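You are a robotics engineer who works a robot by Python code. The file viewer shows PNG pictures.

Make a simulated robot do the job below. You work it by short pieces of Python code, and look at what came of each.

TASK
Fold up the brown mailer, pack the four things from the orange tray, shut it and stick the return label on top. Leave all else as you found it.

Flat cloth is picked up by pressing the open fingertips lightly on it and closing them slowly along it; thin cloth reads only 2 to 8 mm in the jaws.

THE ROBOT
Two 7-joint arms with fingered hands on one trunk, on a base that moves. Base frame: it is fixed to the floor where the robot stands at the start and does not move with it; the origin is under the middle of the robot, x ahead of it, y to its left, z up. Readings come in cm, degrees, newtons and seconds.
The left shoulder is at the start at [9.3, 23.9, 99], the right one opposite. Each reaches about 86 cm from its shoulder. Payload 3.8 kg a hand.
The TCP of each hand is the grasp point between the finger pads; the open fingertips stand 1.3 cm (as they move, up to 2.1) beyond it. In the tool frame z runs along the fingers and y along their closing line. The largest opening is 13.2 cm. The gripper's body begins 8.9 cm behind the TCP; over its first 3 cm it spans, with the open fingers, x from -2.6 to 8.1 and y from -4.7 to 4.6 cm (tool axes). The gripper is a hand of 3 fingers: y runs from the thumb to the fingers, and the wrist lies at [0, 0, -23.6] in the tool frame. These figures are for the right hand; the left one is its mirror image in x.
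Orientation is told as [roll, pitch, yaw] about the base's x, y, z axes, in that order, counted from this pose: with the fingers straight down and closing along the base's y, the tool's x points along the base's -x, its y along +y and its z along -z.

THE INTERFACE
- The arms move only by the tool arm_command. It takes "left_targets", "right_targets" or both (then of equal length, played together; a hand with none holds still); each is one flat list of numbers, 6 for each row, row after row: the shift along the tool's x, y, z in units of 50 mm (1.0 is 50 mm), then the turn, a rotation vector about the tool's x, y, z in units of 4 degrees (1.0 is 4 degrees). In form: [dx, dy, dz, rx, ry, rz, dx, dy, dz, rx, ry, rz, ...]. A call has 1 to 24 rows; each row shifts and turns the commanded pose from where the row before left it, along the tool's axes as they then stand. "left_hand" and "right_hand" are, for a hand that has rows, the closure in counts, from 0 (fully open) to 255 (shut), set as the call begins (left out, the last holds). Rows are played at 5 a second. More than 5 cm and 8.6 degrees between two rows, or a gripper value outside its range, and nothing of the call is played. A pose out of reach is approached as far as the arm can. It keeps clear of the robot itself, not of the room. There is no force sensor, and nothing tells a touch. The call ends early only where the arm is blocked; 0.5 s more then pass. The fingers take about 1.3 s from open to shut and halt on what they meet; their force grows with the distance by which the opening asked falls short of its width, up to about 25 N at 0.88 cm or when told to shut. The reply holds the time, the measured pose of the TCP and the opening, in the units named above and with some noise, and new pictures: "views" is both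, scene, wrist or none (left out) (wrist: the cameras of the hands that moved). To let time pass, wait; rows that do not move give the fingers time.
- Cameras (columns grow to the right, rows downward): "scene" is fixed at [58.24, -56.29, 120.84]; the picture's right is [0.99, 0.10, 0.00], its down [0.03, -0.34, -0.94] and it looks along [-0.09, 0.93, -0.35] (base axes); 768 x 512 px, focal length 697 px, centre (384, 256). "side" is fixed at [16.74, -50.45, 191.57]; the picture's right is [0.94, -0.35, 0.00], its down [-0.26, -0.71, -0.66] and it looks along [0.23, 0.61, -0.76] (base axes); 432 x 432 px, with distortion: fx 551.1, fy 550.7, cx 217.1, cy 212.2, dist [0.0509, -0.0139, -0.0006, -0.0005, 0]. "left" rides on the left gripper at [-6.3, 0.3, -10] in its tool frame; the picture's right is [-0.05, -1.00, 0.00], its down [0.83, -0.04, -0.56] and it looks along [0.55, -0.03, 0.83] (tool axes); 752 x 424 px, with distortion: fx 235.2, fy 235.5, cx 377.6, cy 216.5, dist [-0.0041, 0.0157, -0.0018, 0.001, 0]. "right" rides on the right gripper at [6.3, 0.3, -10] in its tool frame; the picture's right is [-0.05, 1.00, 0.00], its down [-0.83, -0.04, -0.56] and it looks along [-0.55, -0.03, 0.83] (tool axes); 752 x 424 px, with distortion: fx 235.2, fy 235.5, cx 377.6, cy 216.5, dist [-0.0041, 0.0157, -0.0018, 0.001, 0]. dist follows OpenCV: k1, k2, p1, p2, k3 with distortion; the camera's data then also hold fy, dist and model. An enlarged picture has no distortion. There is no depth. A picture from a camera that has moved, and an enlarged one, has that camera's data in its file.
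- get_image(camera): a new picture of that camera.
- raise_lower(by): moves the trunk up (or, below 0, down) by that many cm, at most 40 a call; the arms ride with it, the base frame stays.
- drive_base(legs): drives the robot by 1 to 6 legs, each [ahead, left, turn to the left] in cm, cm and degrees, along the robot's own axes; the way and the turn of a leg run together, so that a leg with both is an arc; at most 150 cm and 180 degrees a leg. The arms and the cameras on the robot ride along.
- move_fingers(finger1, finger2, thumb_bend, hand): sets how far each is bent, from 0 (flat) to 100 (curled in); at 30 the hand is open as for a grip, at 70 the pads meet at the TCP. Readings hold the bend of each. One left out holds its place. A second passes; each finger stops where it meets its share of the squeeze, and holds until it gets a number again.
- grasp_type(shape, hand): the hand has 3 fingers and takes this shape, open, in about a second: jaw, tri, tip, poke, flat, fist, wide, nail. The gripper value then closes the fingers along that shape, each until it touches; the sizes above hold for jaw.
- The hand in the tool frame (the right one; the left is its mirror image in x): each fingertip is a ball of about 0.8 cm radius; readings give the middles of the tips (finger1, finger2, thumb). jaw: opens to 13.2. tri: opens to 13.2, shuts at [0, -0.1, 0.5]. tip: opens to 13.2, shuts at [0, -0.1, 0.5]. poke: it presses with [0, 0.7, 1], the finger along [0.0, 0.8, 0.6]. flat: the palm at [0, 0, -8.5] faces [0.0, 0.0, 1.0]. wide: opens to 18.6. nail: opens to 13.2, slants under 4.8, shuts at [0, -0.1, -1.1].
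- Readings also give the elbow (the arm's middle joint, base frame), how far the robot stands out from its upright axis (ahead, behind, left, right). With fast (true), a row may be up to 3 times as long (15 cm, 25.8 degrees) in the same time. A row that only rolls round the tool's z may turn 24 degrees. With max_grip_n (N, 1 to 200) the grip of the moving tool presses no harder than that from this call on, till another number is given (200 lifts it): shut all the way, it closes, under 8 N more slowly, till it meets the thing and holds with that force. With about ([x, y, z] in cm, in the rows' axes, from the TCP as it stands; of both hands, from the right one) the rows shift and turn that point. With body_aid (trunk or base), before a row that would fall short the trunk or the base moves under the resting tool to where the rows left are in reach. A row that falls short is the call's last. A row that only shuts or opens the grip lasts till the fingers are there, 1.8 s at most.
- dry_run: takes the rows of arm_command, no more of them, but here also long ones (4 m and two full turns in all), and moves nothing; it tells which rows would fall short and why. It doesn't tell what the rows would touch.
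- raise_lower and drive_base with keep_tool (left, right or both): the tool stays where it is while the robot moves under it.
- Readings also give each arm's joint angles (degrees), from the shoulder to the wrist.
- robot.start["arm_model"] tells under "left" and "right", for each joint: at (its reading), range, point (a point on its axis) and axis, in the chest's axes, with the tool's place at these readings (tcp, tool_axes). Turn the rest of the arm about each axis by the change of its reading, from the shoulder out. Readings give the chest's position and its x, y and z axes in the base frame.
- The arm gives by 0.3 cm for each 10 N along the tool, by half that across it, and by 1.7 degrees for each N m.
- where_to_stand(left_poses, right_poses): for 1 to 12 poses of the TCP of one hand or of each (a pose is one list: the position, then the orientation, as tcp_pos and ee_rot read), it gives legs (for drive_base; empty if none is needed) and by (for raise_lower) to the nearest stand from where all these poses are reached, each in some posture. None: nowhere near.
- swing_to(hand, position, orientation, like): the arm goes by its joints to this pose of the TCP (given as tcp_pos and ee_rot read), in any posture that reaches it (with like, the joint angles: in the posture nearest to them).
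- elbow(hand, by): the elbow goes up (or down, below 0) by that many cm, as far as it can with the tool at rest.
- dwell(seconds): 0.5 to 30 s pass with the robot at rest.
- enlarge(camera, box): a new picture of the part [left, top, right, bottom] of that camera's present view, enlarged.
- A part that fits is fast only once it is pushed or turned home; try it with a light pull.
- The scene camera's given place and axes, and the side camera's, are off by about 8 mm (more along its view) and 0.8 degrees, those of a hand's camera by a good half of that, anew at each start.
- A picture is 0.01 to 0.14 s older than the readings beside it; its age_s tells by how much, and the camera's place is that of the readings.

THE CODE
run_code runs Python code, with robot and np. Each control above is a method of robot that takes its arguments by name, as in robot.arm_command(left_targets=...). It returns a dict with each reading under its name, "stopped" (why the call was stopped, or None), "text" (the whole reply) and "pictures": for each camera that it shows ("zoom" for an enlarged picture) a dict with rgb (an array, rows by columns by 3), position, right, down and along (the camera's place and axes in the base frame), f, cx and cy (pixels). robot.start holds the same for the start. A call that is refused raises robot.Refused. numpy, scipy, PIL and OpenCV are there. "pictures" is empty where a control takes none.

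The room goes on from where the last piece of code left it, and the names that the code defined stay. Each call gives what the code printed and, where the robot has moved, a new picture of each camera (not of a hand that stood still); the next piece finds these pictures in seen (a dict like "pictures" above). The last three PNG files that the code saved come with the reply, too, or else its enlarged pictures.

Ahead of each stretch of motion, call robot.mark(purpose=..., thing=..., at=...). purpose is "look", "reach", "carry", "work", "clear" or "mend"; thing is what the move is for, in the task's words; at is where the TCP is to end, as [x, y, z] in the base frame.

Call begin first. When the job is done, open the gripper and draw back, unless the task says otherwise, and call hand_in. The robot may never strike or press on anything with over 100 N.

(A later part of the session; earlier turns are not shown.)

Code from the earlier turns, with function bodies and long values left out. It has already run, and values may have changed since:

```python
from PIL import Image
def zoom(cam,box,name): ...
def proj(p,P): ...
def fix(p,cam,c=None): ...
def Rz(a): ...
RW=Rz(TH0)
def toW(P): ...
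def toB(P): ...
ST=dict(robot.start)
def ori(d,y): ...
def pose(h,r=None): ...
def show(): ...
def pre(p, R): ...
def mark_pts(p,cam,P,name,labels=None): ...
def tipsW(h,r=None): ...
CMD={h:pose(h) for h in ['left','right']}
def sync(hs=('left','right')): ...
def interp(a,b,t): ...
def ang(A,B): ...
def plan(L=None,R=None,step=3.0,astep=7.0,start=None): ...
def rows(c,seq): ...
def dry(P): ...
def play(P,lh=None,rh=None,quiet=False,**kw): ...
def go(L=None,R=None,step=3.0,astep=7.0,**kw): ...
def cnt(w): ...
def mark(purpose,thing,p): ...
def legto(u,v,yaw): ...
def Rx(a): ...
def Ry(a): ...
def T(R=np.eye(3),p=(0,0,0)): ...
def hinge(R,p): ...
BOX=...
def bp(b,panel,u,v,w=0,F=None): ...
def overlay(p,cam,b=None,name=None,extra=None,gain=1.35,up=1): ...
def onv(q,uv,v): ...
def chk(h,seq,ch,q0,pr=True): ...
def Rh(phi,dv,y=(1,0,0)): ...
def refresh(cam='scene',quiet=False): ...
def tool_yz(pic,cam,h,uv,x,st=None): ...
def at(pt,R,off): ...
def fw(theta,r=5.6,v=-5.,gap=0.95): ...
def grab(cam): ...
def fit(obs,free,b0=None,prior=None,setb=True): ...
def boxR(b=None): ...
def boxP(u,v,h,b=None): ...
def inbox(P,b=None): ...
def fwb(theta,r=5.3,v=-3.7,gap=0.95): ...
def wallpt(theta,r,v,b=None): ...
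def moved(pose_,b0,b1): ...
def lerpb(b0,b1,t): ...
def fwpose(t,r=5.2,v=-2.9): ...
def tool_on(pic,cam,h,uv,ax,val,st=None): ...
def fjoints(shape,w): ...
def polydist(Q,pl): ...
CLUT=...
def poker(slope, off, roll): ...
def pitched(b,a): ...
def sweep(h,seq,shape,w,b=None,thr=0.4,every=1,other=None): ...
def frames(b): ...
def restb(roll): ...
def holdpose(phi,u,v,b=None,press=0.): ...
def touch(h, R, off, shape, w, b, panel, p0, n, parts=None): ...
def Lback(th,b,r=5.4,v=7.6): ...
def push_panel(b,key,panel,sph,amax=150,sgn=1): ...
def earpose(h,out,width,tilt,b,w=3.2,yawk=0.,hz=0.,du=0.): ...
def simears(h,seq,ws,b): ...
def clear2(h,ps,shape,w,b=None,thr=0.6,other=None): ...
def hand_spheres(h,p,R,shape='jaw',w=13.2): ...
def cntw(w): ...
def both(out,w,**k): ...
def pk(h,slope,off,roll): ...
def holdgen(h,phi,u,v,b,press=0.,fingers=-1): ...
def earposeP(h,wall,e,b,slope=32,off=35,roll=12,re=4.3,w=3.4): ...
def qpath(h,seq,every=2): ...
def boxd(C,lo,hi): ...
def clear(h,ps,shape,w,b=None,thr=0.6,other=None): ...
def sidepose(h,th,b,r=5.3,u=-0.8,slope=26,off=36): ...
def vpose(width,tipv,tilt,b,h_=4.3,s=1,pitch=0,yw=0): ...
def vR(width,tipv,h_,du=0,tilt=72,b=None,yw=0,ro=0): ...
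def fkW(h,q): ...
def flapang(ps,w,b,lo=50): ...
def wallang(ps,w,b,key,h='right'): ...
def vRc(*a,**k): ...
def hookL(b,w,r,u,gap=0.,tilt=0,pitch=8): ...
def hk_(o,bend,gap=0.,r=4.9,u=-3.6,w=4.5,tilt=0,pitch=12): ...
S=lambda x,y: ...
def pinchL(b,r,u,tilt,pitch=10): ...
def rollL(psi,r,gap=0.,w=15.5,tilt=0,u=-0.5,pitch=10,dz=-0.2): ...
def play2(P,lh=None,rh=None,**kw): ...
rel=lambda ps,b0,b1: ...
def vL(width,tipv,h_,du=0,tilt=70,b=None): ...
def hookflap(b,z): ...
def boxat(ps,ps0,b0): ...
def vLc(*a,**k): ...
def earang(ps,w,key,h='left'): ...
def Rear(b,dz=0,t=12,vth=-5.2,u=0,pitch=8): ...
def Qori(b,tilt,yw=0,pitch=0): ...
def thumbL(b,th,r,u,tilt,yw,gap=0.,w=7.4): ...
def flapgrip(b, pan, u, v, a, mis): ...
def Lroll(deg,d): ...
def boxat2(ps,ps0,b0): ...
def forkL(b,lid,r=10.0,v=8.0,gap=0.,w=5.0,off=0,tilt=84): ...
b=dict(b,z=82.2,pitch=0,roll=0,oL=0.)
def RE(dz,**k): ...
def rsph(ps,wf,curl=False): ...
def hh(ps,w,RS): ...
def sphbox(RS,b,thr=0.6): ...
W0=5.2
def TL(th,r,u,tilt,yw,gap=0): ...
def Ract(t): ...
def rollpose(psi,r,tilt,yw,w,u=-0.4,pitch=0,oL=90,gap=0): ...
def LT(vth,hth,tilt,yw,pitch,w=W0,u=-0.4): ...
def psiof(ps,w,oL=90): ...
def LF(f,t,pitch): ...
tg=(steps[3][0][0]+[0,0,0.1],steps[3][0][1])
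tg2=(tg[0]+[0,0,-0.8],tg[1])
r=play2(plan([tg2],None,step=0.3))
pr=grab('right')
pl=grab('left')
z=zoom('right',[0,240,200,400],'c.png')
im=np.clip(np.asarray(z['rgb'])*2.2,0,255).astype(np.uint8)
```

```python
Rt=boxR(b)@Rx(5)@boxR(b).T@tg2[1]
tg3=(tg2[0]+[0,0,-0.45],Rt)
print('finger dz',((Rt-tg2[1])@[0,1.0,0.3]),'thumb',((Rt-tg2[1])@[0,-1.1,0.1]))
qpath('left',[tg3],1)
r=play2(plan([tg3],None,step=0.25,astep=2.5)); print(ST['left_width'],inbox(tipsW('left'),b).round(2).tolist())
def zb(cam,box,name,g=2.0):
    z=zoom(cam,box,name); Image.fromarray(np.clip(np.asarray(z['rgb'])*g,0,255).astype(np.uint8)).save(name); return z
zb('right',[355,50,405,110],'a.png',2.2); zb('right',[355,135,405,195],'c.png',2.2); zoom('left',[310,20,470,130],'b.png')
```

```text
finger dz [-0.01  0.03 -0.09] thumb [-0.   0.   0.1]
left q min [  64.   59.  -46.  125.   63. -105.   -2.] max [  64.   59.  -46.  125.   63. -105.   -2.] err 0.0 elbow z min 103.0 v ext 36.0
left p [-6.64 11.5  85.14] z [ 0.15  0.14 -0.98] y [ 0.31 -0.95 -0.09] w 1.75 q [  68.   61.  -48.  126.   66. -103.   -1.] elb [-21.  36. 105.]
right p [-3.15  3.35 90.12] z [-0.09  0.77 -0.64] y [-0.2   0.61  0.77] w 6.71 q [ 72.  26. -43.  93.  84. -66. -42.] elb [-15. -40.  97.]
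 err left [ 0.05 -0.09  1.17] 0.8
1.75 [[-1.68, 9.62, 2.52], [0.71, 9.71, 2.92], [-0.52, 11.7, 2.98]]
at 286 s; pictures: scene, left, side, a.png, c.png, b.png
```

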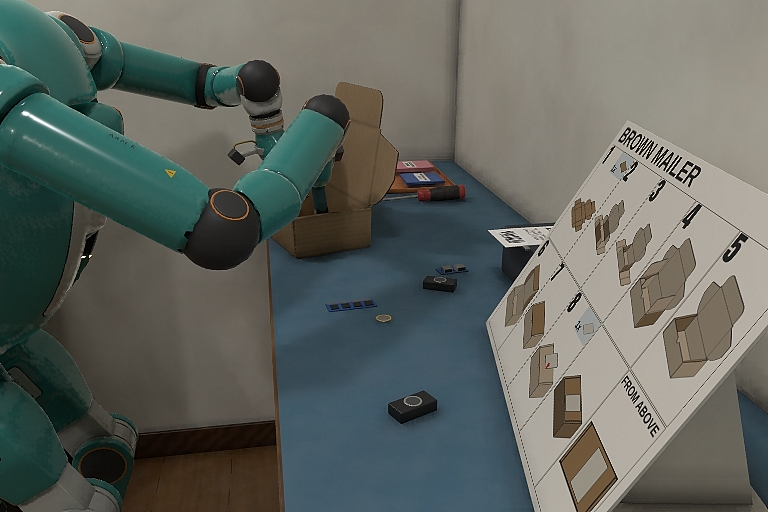

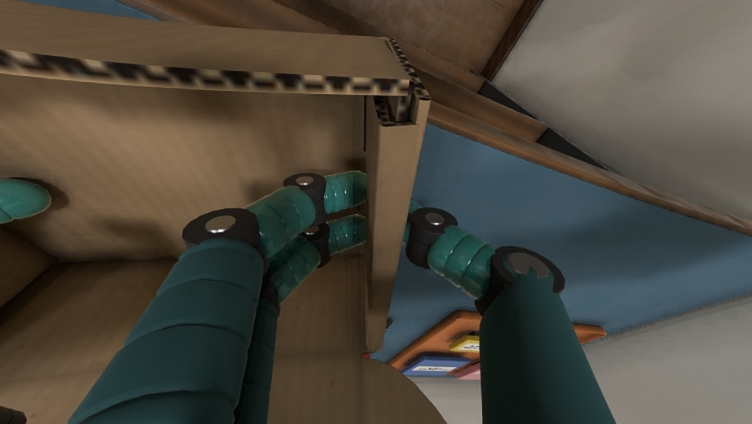

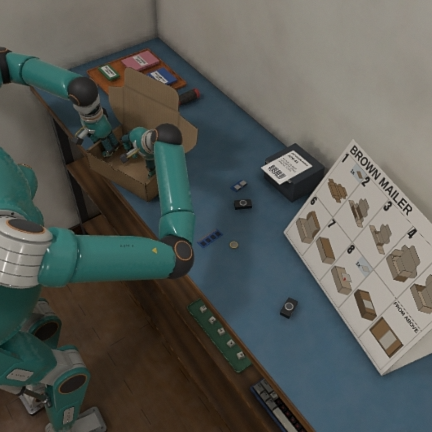

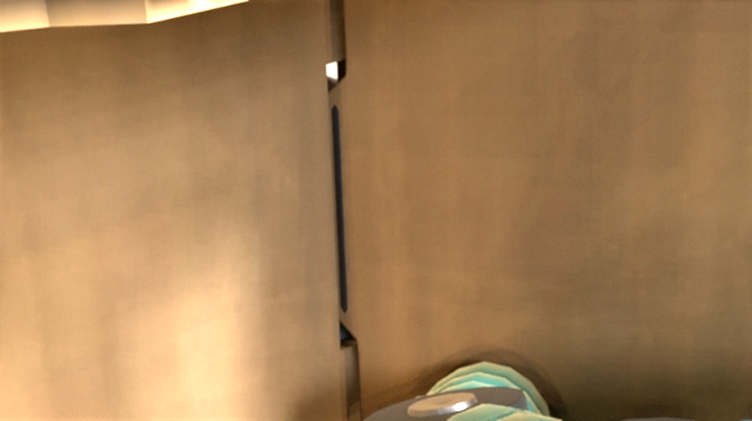

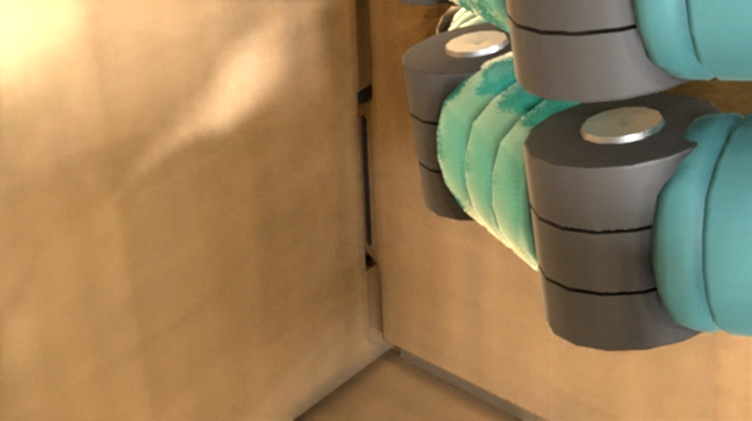

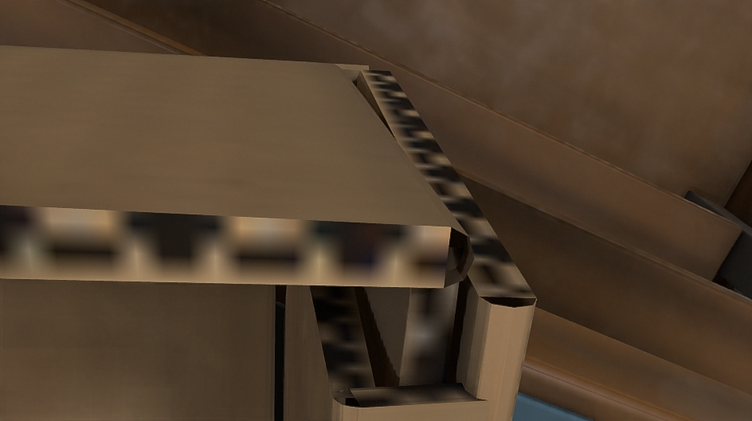

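```python
import os,time
fs=sorted([f for f in os.listdir('.') if f.endswith('.png')],key=os.path.getmtime)
print(os.getcwd(),[(f,int(time.time()-os.path.getmtime(f))) for f in fs][-40:])
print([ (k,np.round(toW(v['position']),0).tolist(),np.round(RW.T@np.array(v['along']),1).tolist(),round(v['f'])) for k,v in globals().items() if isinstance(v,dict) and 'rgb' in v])
```

```text
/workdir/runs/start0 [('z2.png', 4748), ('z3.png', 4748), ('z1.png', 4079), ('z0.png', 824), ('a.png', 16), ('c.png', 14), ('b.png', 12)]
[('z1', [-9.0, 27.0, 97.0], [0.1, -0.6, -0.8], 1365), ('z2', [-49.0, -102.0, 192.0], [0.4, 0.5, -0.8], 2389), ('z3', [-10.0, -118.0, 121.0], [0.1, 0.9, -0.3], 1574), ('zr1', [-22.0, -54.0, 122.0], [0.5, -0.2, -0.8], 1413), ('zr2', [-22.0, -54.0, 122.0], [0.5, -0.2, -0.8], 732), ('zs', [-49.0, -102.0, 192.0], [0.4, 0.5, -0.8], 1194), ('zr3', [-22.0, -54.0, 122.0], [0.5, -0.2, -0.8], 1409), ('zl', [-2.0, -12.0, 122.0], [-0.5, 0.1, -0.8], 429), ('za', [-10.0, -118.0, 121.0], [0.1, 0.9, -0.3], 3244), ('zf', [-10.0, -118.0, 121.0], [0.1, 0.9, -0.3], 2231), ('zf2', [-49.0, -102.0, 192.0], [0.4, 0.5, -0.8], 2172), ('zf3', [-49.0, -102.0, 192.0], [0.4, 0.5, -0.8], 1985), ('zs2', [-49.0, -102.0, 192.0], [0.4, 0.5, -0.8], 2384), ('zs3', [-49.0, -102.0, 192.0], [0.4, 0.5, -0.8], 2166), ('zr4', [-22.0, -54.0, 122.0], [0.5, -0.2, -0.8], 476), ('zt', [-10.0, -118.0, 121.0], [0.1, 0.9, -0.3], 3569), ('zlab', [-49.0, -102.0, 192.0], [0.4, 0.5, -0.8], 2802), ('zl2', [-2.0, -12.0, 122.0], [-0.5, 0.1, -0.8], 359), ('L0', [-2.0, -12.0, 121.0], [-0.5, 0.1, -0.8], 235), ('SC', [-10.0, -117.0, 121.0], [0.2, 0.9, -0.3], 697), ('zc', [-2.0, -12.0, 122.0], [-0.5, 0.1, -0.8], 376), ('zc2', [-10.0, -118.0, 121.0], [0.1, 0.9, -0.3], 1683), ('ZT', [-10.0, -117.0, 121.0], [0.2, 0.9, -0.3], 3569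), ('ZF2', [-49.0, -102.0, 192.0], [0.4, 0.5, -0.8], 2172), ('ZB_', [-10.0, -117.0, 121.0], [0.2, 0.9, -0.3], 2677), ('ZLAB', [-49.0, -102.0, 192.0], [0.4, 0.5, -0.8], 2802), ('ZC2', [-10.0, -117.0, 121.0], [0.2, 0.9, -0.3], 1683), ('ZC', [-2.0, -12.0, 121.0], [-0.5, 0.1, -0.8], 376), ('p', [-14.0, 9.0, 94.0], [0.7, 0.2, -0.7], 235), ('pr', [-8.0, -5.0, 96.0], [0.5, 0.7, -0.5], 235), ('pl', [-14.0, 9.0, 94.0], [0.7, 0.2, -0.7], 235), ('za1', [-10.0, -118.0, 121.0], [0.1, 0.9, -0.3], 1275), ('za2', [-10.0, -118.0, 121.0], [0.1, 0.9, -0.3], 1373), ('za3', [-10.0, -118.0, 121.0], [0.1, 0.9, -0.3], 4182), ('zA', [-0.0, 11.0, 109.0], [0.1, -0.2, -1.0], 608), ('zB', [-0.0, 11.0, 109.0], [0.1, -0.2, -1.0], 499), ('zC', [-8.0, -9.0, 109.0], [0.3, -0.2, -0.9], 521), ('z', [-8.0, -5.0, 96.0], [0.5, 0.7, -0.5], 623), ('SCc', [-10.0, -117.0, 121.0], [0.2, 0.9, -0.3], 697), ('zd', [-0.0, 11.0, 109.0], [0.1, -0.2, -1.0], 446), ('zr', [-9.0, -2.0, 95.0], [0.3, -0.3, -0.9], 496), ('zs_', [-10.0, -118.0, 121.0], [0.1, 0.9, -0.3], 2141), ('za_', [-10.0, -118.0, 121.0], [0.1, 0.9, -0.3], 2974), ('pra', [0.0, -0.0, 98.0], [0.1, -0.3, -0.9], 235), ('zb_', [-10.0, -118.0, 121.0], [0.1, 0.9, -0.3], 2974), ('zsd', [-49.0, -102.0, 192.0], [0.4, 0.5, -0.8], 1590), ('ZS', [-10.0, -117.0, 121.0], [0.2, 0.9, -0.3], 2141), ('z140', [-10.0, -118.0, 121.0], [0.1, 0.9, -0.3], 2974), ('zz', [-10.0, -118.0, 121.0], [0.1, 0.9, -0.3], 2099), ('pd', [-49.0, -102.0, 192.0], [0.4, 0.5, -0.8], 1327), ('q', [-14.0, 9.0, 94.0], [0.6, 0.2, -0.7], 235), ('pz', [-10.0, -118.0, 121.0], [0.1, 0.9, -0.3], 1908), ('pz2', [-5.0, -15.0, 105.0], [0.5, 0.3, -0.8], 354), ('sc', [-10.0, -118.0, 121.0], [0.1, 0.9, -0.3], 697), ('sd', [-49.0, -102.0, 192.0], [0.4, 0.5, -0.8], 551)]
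at 286 s; pictures: none, as the robot has not moved
```

View /workdir/runs/start0/z1.png

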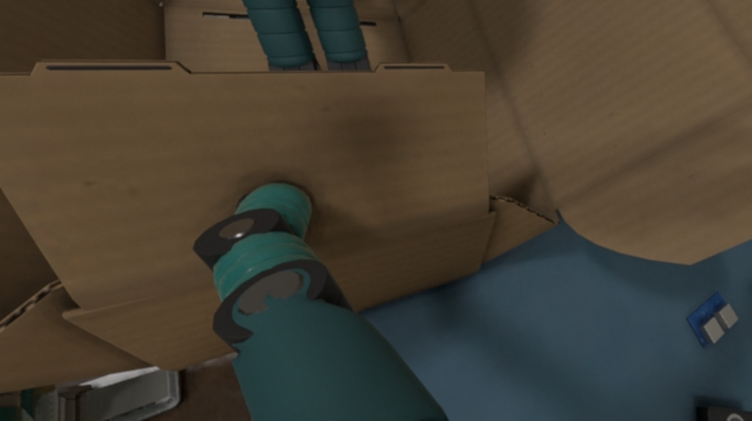

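```python
pl=grab('left'); q=fix(pl,'left')
for s in (1,-1): print(s,proj(q,toB(np.array([boxP(u,s*10.15,0.14,b) for u in (-4.87,-2.15,2.15,4.87)]))).round(0).tolist())
zb('left',[330,85,400,160],'a.png',2.2); zb('left',[0,190,100,280],'b.png',2.5); zb('right',[362,52,390,72],'c.png',2.4)
```

```text
1 [[372.0, 92.0], [370.0, 151.0], [368.0, 212.0], [367.0, 240.0]]
-1 [[-618.0, -29.0], [-238.0, 124.0], [-32.0, 216.0], [30.0, 249.0]]
at 286 s; pictures: a.png, b.png, c.png
```

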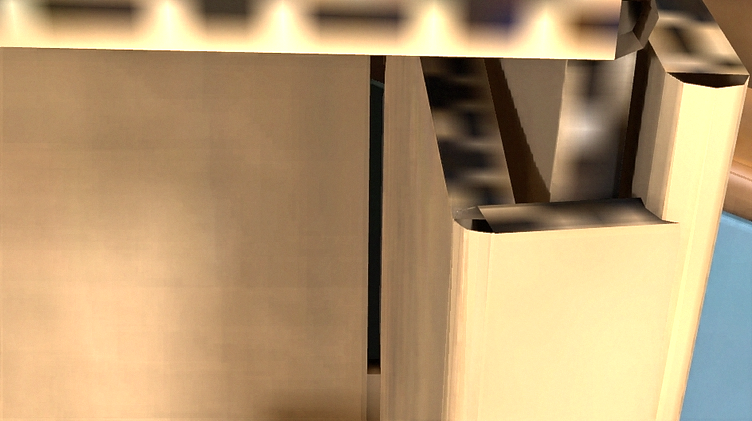

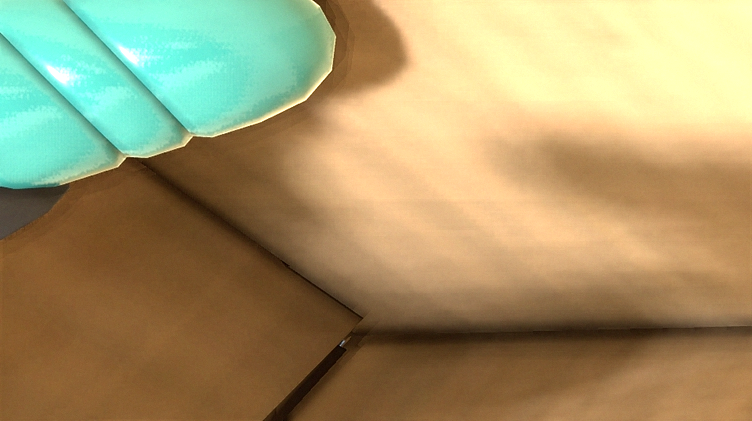

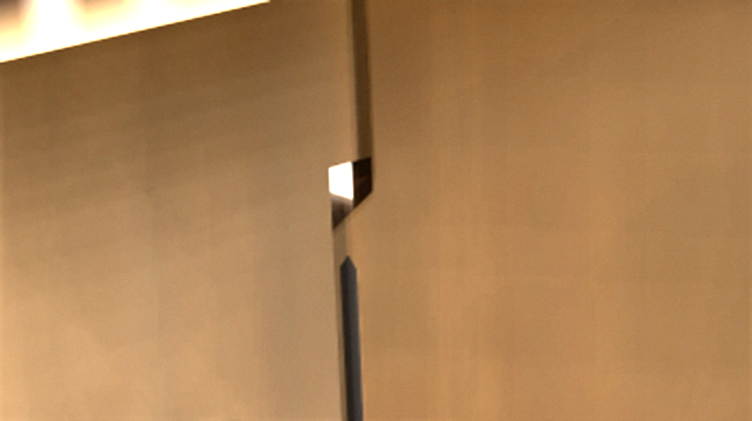

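```python
b.update(oL=90,bL=90,iL=90,eFL=90,eBL=90,F=88); BOX.update(b)
bN=dict(b,u=3.0,v=1.5,yaw=0.)
lN=(CMD['left'][0]+[0,0,0.95],CMD['left'][1]); rN=RE(0.55,t=51,vth=-5.65)
n=6
Lm=[lN]+[moved(lN,b,lerpb(b,bN,t)) for t in (0.1,0.25,0.44,0.63,0.81,0.94,1)]
Rm=[rN]+[moved(rN,b,lerpb(b,bN,t)) for t in (0.1,0.25,0.44,0.63,0.81,0.94,1)]
qpath('left',Lm,1); qpath('right',Rm,1)
print(Lm[-1][0],Rm[-1][0]); print(sphbox(rsph(Rm[-1],0,True),bN,1.0)); print(clear('left',Lm[-1],'wide',0.6,bN,1.5))
for t in (0,.5,1):
    bb=lerpb(b,bN,t); print([boxP(u,v,0,bb)[:2].round(1).tolist() for u in (-6.8,6.8) for v in (-11,11)])
print({k:np.round(v[0],1).tolist() for k,v in CLUT.items()})
```

```text
left q min [  67.   59.  -51.  107.   66. -103.  -32.] max [ 73.  61. -49. 125.  66. -95.  -1.] err 0.0 elbow z min 105.0 v ext 36.0
right q min [ 72.  26. -43.  90.  71. -66. -42.] max [ 72.  26. -42.  92.  85. -60. -26.] err 0.0 elbow z min 97.0 v ext 39.0
[ 2.46 12.17 84.92] [ 3.45  3.51 90.61]
{'base': ('th_tip', 0.45)}
{'base': ('f1_tip', 0.99), 'eBL': ('f2_tip', -0.04), 'eFL': ('f1_tip', -0.08), 'oL': ('th_tip', 0.02), 'iL': ('f1_tip', -0.43), 'table': ('f1_tip', 1.3)}
[[-6.0, -11.0], [-12.7, 10.0], [7.0, -6.8], [0.2, 14.2]]
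[[-4.9, -10.4], [-8.4, 11.4], [8.5, -8.3], [5.1, 13.5]]
[[-3.8, -9.5], [-3.8, 12.5], [9.8, -9.5], [9.8, 12.5]]
{'screwdr': [[11.0, 21.0, 82.4], [16.0, 21.4, 82.7], [21.0, 21.7, 83.3], [24.0, 22.0, 83.6], [27.0, 22.2, 83.6], [30.0, 22.4, 83.6]], 'block': [[12.8, -25.0, 82.7], [15.0, -26.0, 82.7]], 'pcb': [[16.0, -19.5, 82.4], [19.0, -19.5, 82.4]], 'ram': [[-2.0, -30.7, 81.2], [0.0, -30.5, 81.2], [3.0, -30.2, 81.2]]}
at 286 s; pictures: none, as the robot has not moved
```

```python
b0=dict(b); b=dict(bN); BOX.update(b)
rP1=RE(-0.2,t=51,vth=-5.65); rP2=RE(-0.8,t=51,vth=-5.65)
P={'left':[Lm[0]]+Lm+[Lm[-1]]*2,'right':[Rm[0]]+Rm+[rP1,rP2]}
P['left'][0]=interp(CMD['left'],Lm[0],0.7); P['right'][0]=interp(CMD['right'],Rm[0],0.7)
mark('carry','brown mailer',Lm[-1][0])
r=play2(P); print(inbox(tipsW('right'),b),inbox(tipsW('left'),b))
pl=grab('left'); pr=grab('right'); sd=grab('side'); overlay(pl,'left',b,'a.png',up=2); overlay(pr,'right',b,'c.png',up=2)
z=zoom('scene',[230,60,460,280],'b.png'); overlay(z,'scene',b,'b.png')
```

```text
left p [ 2.56 12.07 85.28] z [ 0.18  0.08 -0.98] y [-0.01 -1.   -0.09] w 1.53 q [ 76.  60. -53. 107.  68. -93. -31.] elb [-19.  35. 107.]
right p [ 3.27  3.54 90.01] z [ 0.14  0.76 -0.64] y [-0.    0.64  0.76] w 6.7 q [ 73.  26. -43.  91.  70. -60. -25.] elb [-15. -39.  97.]
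 err left [ 0.1  -0.1   0.36] 0.4
 err right [-0.18 -0.03  0.75] 1.2
[[-1.39 -1.88  8.32]
 [ 0.99 -2.14  8.59]
 [ 0.18 -5.36  1.1 ]] [[-1.61  9.72  2.57]
 [ 0.77  9.59  2.96]
 [-0.43 11.69  3.12]]
at 289 s; pictures: scene, right, left, side, a.png, c.png, b.png
```

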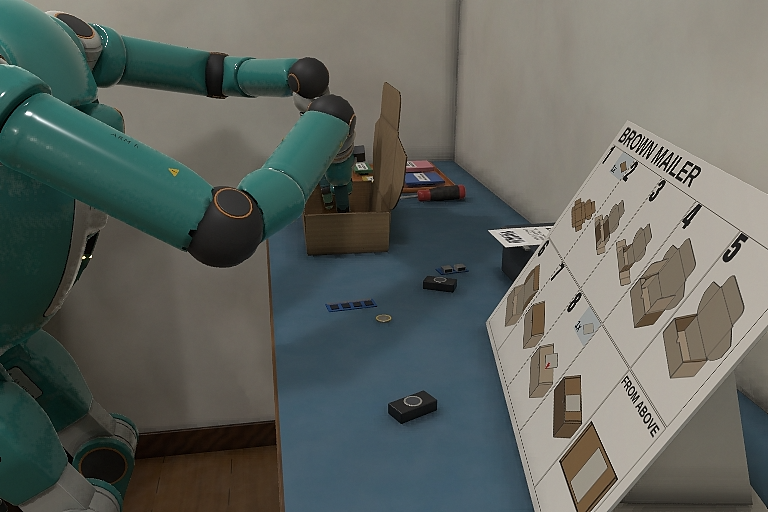

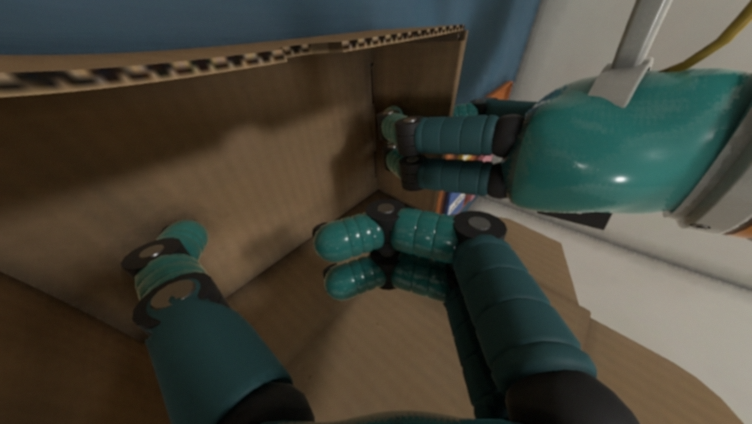

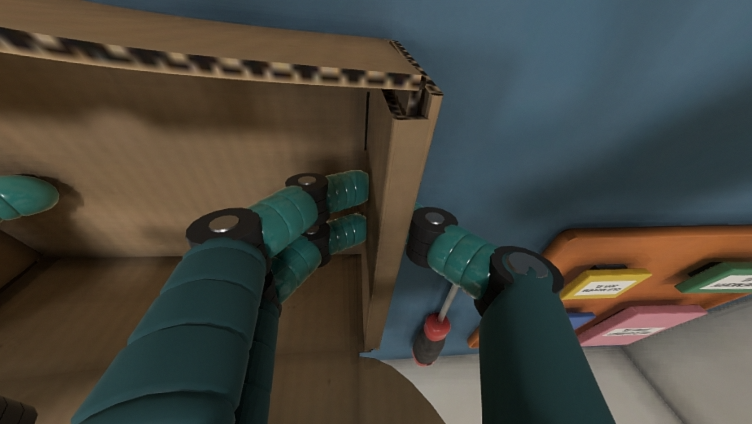

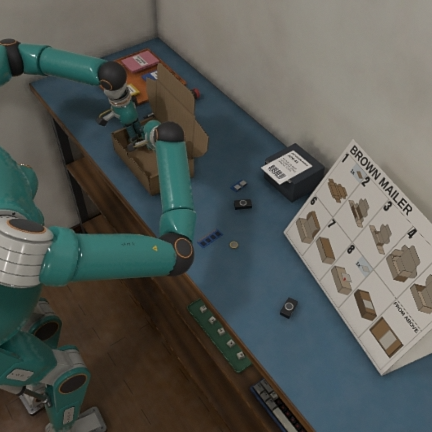

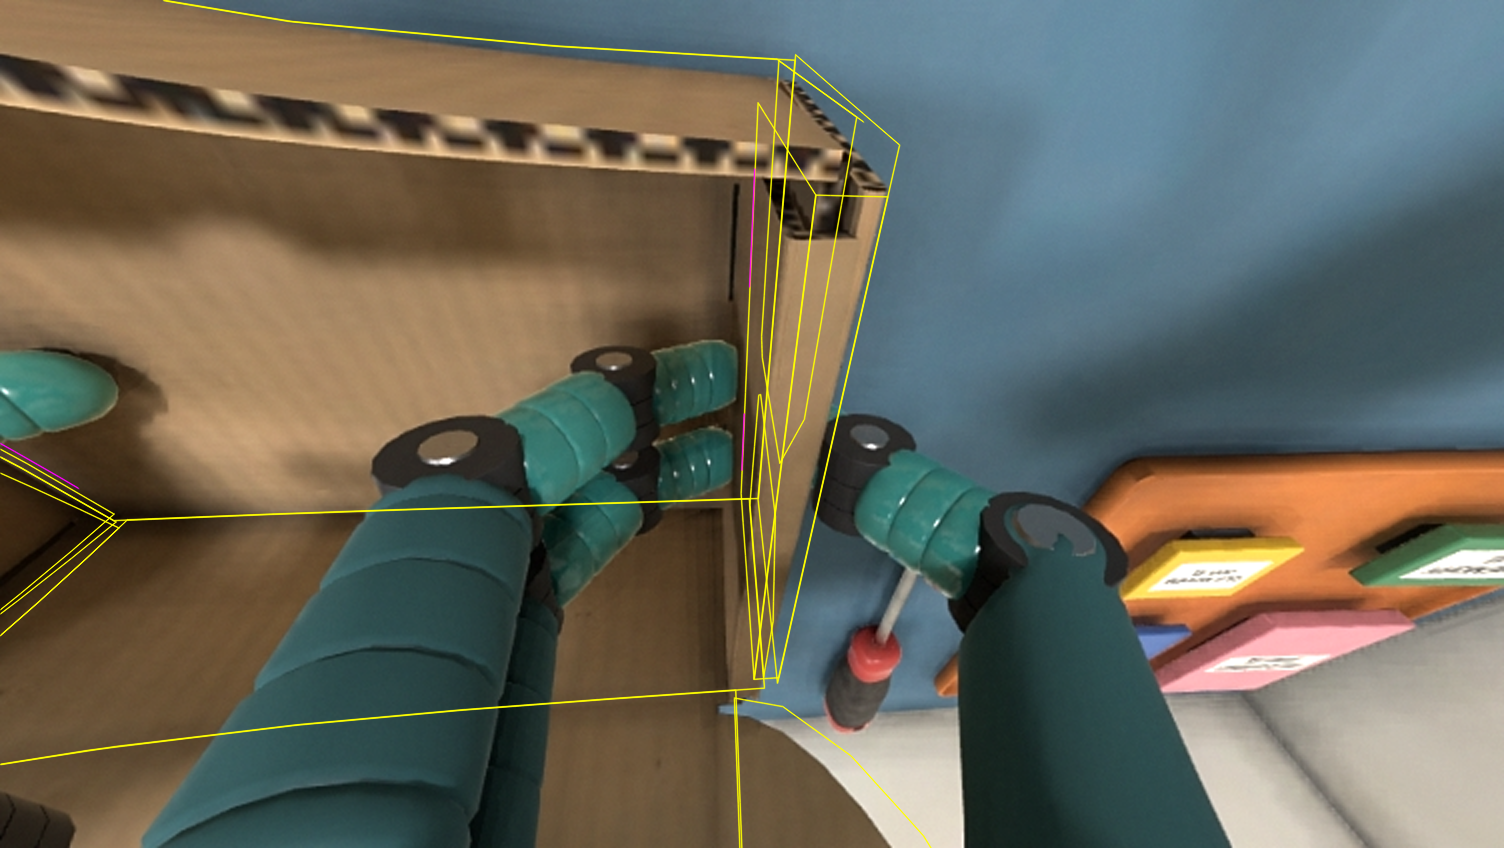

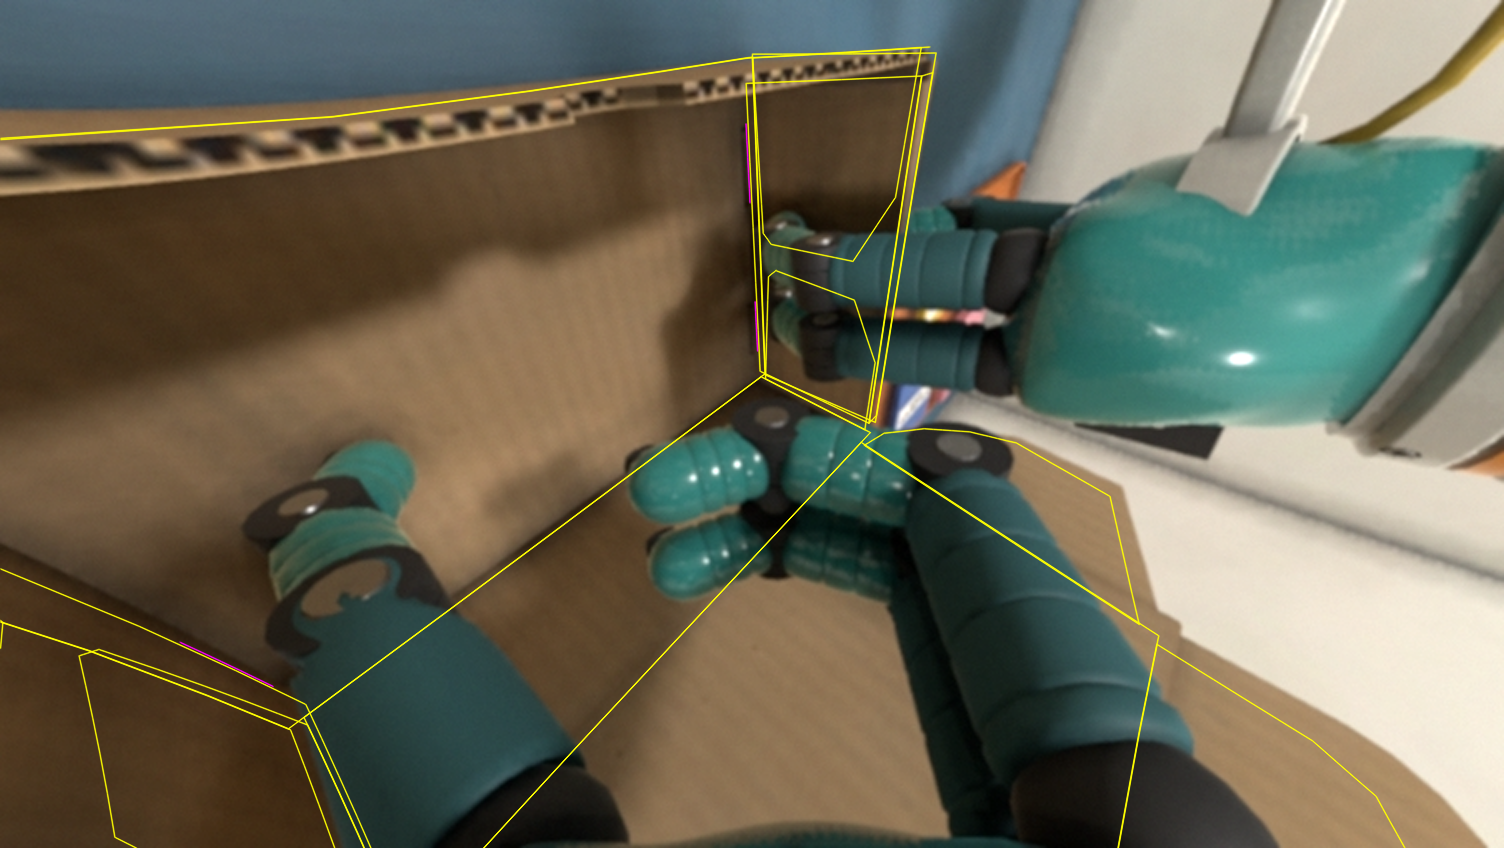

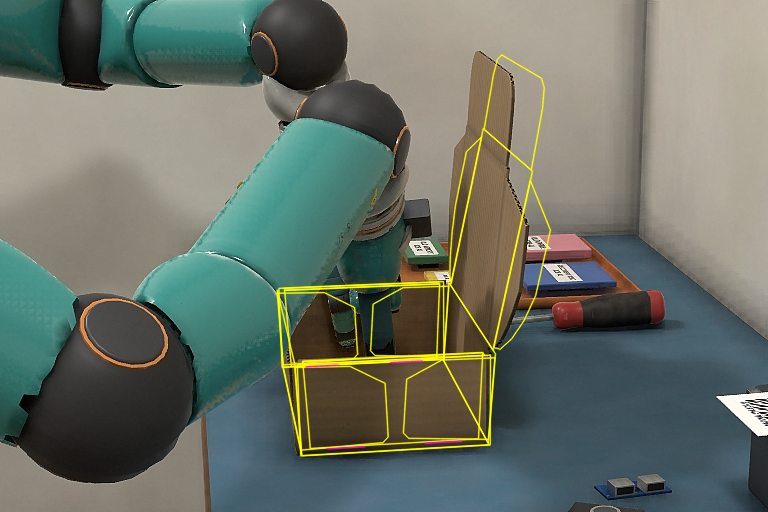

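```python
mark('clear','left inner wall of the brown mailer',CMD['left'][0])
r=play2({'left':[CMD['left']]},lh=cntw(W0))
zb('right',[345,45,415,195],'a.png',2.2); zb('left',[300,20,480,260],'b.png',1.5)
z=zoom('scene',[230,60,460,280],'c.png')
```

```text
left p [ 2.51 12.07 85.23] z [ 0.18  0.09 -0.98] y [-0.01 -1.   -0.09] w 5.1 q [ 76.  60. -53. 107.  68. -93. -31.] elb [-19.  35. 107.]
right p [ 3.27  3.53 89.98] z [ 0.14  0.75 -0.64] y [-0.    0.65  0.76] w 6.63 q [ 73.  26. -43.  91.  70. -60. -24.] elb [-15. -39.  97.]
 err left [ 0.05 -0.11  0.31] 0.4
at 290 s; pictures: scene, left, side, a.png, b.png, c.png
```

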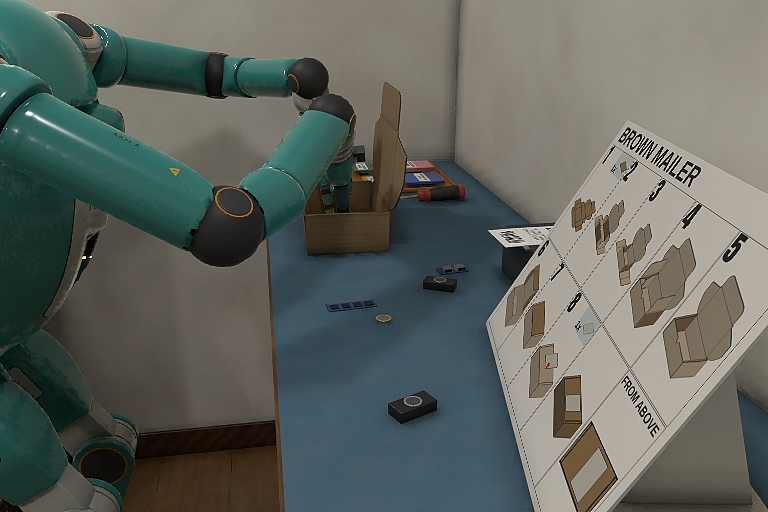

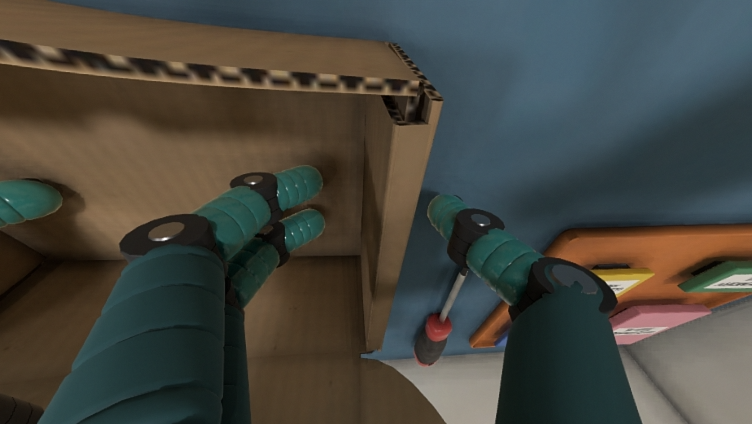

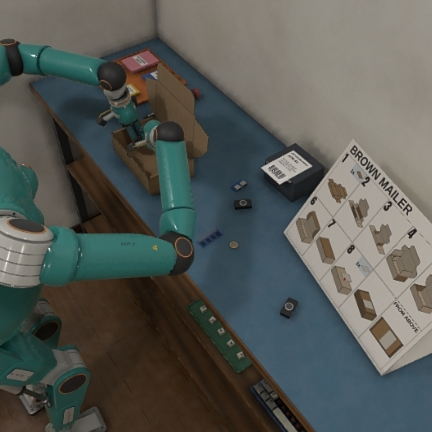

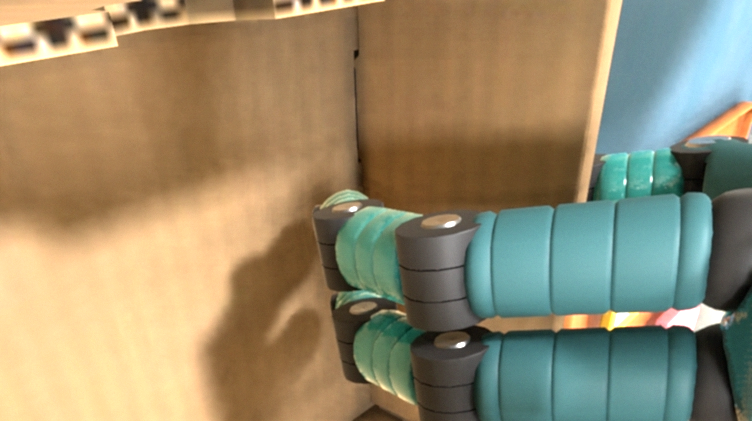

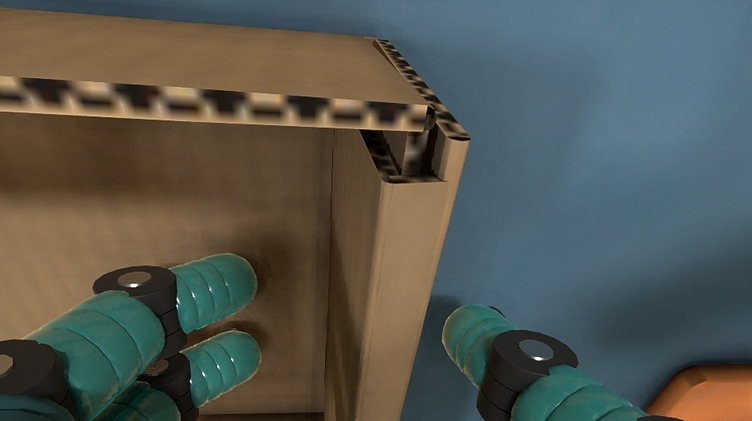

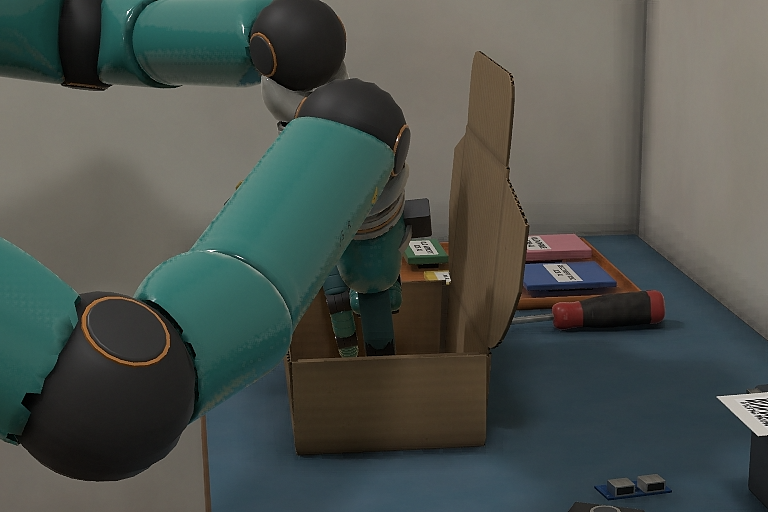

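```python
pl=grab('left'); pr=grab('right')
obs=[(z,'scene','base',(-6.78,-10.95,-0.1),(296,454)),(z,'scene','base',(6.78,-10.95,-0.1),(485,446)),(z,'scene','oR',(-6.78,-17.55,0),(292,361)),(z,'scene','oR',(6.78,-17.55,0),(485,353)),
(z,'scene','lid',(13.4,-9.65,0),(490,349)),(z,'scene','lid',(26.35,-9.65,0),(507,167)),(z,'scene','lid',(26.35,9.65,0),(467,131)),(z,'scene','tuck',(32.4,7.4,0),(479,52)),(z,'scene','tuck',(30.6,-9.25,0),(513,91)),
(z,'scene','dR',(23.55,-15.5,0),(528,223)),(z,'scene','dR',(19.05,-15.5,0),(522,283)),(z,'scene','dL',(23.55,15.5,0),(455,148)),
(pl,'left','base',(-6.78,10.85,0),(390,42)),(pl,'left','oL',(-6.78,17.55,0),(438,99)),(pl,'left','base',(6.56,10.0,0.14),(360,256)),(pl,'left','oL',(6.78,17.55,0),(382,350)),(pl,'left','base',(6.56,-10.0,0.14),(46,258))]
b=fit(obs,['u','v','yaw','B','lid','tuck','dL','dR'],b)
overlay(z,'scene',b,'b.png'); overlay(pl,'left',b,'a.png',up=2); sd=zoom('side',[90,50,230,210],'c.png'); overlay(sd,'side',b,'c.png',up=2)
```

```text
{'u': np.float64(3.0), 'v': np.float64(1.2), 'yaw': np.float64(-2.06), 'B': np.float64(85.15), 'lid': np.float64(0.53), 'tuck': np.float64(-1.37), 'dL': np.float64(1.1), 'dR': np.float64(-8.13)} res cm [0.27 0.22 0.25 0.29 0.24 0.21 0.35 0.05 1.   0.36 0.82 0.16 0.19 0.07 0.21 0.34 0.44]
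at 290 s; pictures: b.png, a.png, c.png
```

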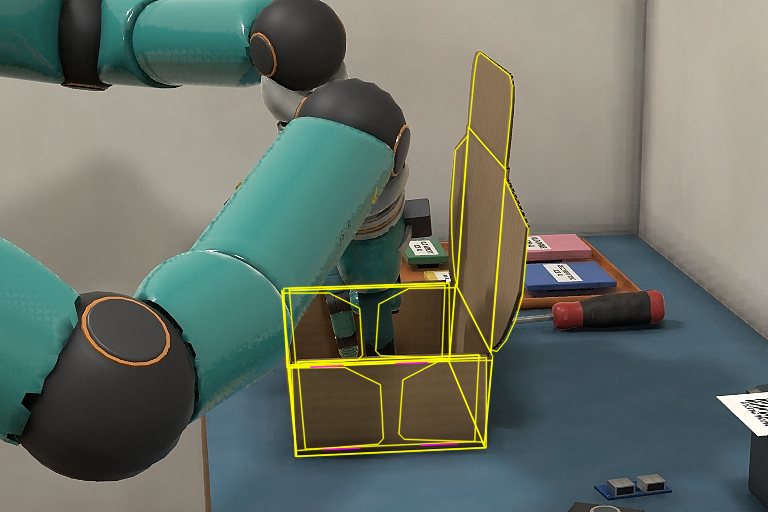

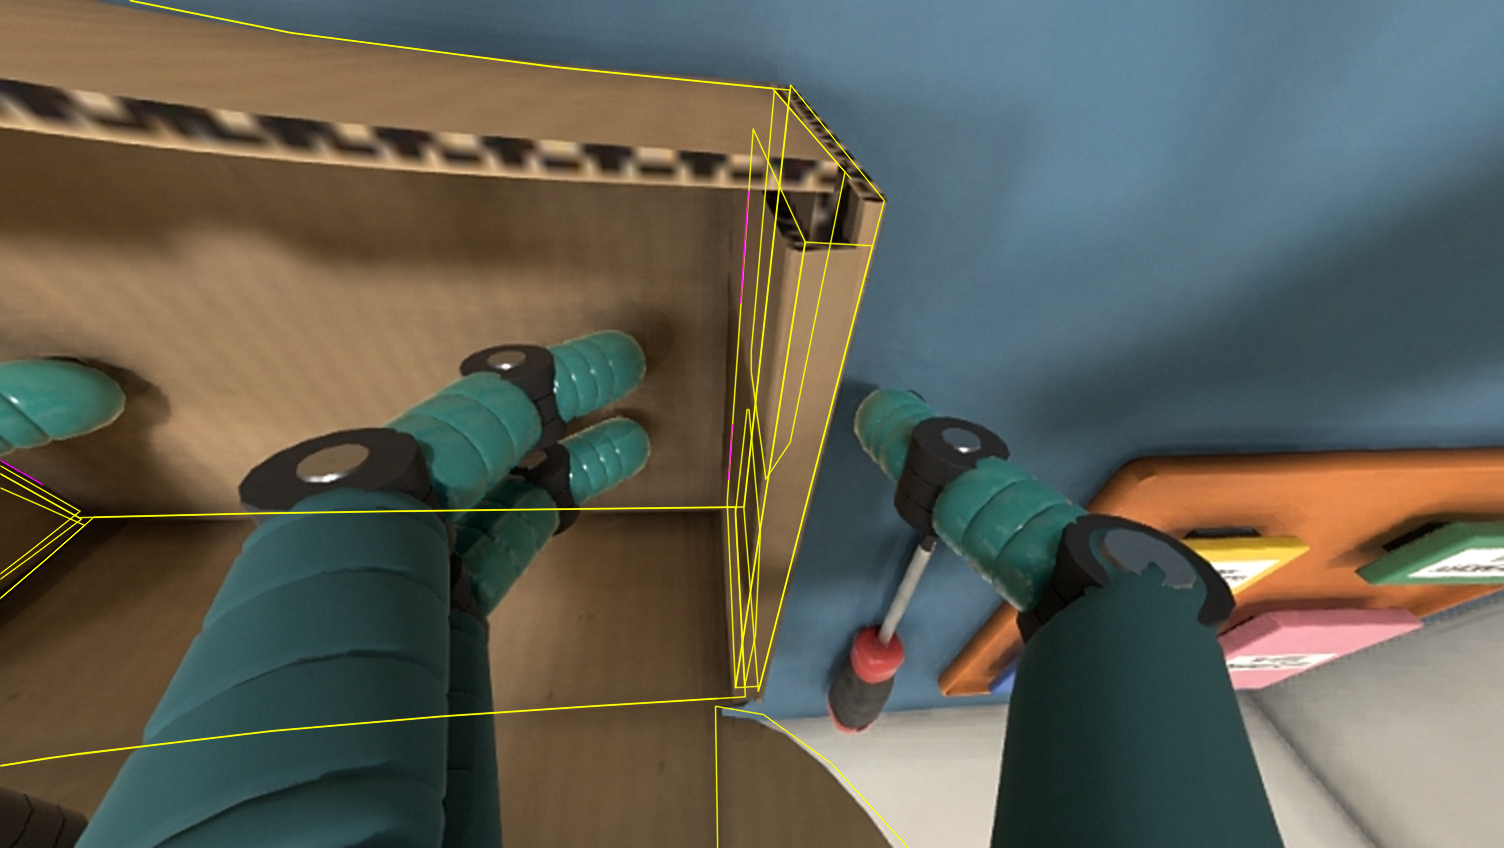

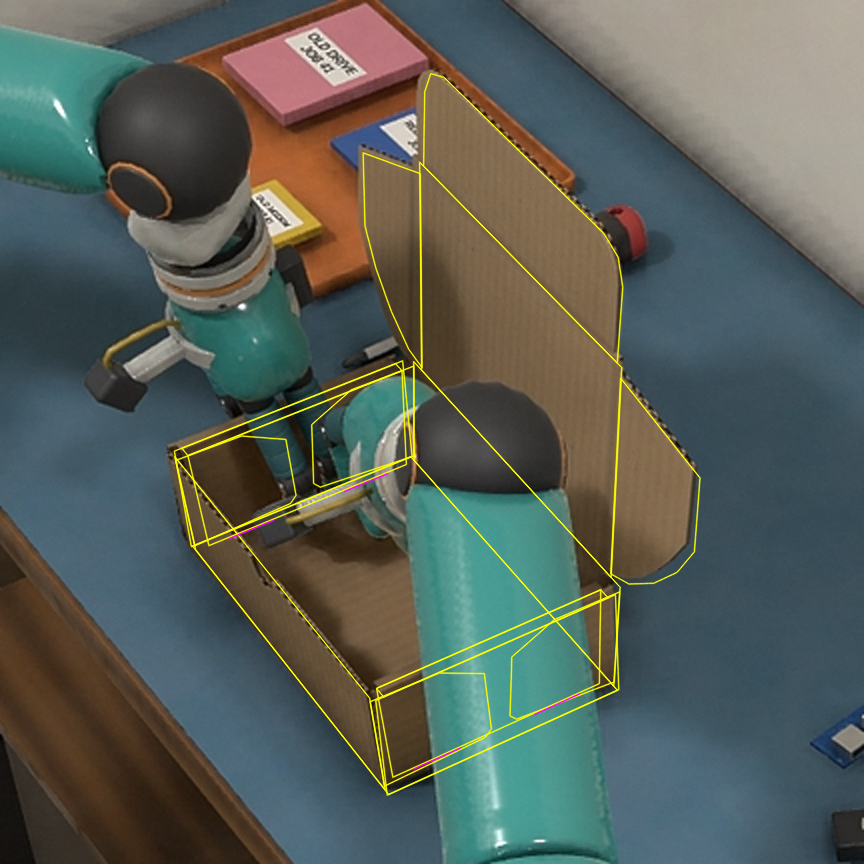

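```python
b.update(B=86,lid=-0.3,dL=0,dR=-3,tuck=0); BOX.update(b)
def dustpose(h,dl,flex,d,s,off,gap=0.,w=W0,tilt=82):
    n,sg=('dL',1) if h=='left' else ('dR',-1)
    bb=dict(b,lid=b['lid']+flex,**{n:dl}); J=fjoints('wide',w); a=bb['B']+bb['lid']-90
    R=boxR(b)@Ry(-0.7*a)@Rz(sg*off)@ori([0,-sg*np.sin(np.radians(tilt)),-np.cos(np.radians(tilt))],[1,0,0])
    return at(bp(bb,n,13.4+s,sg*(9.6+d),-(0.94+gap)),R,[0,J[3,0],J[3,1]]),bb
KD=np.array([[0,0,4.9,8],[12,9,4.85,9],[28,13,4.7,12],[60,6,4.4,22],[90,0,4.2,33],[115,-6,4.0,42],[138,-11,3.9,50]])
def dustseq(h,dls,s=6.9):
    return [dustpose(h,x,np.interp(x,KD[:,0],KD[:,1]),np.interp(x,KD[:,0],KD[:,2]),s,np.interp(x,KD[:,0],KD[:,3])) for x in dls]
dls=[0,4,9,15,23,32,42,52,62,72,82,91,100,109,117,125,132,138]
DS=dustseq('left',dls); RSc=rsph(pose('right'),0,True)
for (ps,bb) in DS: print(bb['dL'],inbox(ps[0],b).round(1),clear('left',ps,'wide',W0,bb,1.0),hh(ps,W0,RSc)[0])
print(np.round([np.linalg.norm(DS[i+1][0][0]-DS[i][0][0]) for i in range(len(DS)-1)],1))
l0=CMD['left']; up=(l0[0]+[-0.6,0.2,7.2],l0[1])
d0,_=dustpose('left',0,0,4.9,6.9,8,gap=1.3); dpre=(d0[0]-d0[1][:,2]*4.5,d0[1])
mid=interp(up,dpre,0.5); mid=(boxP(2.0,19.5,13.5,b),mid[1])
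PD=plan([up,mid,dpre,d0],None,step=[2.5,3,3,1.6],astep=8.4)
print(len(PD['left'])); sweep('left',PD['left'],'wide',W0,b,thr=1.5); print(min(hh(x,W0,RSc)[0] for x in PD['left']))
qpath('left',PD['left']+[x[0] for x in DS]);
```

```text
0 [ 5.2 14.6 13.8] {'dL': ('f1_tip', -0.0)} 10.4
4 [ 4.5 14.6 13.7] {'dL': ('f2_tip', -0.0)} 10.4
9 [ 3.6 14.6 13.6] {'dL': ('f2_tip', -0.01)} 10.3
15 [ 2.7 14.5 13.4] {'dL': ('f2_tip', -0.02)} 10.0
23 [ 1.9 14.2 13.2] {'dL': ('f2_tip', -0.01)} 9.6
32 [ 1.1 13.8 13. ] {'dL': ('f1_tip', -0.01)} 9.1
42 [ 0.7 13.2 13.2] {'dL': ('f1_tip', -0.05)} 8.3
52 [ 0.4 12.5 13.3] {'dL': ('f1_tip', -0.08)} 7.5
62 [ 0.2 11.7 13.5] {'dL': ('f1_tip', -0.1)} 6.6
72 [ 0.1 10.8 13.7] {'dL': ('f1_tip', -0.12)} 5.6
82 [ 0.2  9.9 14. ] {'dL': ('f1_tip', -0.13)} 4.6
91 [ 0.4  9.1 14.1] {'dL': ('f1_tip', -0.14)} 3.7
100 [ 0.7  8.2 14.4] {'dL': ('f1_tip', -0.14)} 2.8
109 [ 1.2  7.4 14.5] {'dL': ('f1_tip', -0.14)} 2.2
117 [ 1.7  6.7 14.7] {'dL': ('f1_tip', -0.13)} 1.8
125 [ 2.2  6.1 14.7] {'dL': ('f1_tip', -0.12)} 1.2
132 [ 2.8  5.5 14.8] {'dL': ('f1_tip', -0.11)} 0.8
138 [ 3.3  5.1 14.8] {'dL': ('f1_tip', -0.1)} 0.7
[0.7 0.9 0.9 0.9 0.8 0.8 0.8 0.8 0.9 0.9 0.9 0.9 1.  0.9 0.9 0.8 0.7]
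22
   left 1 {'bL': ('f2_tip', 1.46), 'iL': ('f2_tip', 1.46)}
   left 8 {'dL': ('f2_m', 1.14)}
   left 9 {'dL': ('f2_d', 1.31)}
   left 14 {'dL': ('f1_tip', 1.28)}
   left 15 {'dL': ('f1_tip', 1.36)}
   left 20 {'dL': ('f1_tip', 1.11)}
   left 21 {'dL': ('f1_tip', 1.3)}
2.2
left q min [  28.   55.  -71.   38.   70. -108.  -32.] max [ 81.  87.  -9. 122. 152.  11.  40.] err 0.0 elbow z min 97.0 v ext 44.0
at 290 s; pictures: none, as the robot has not moved
```

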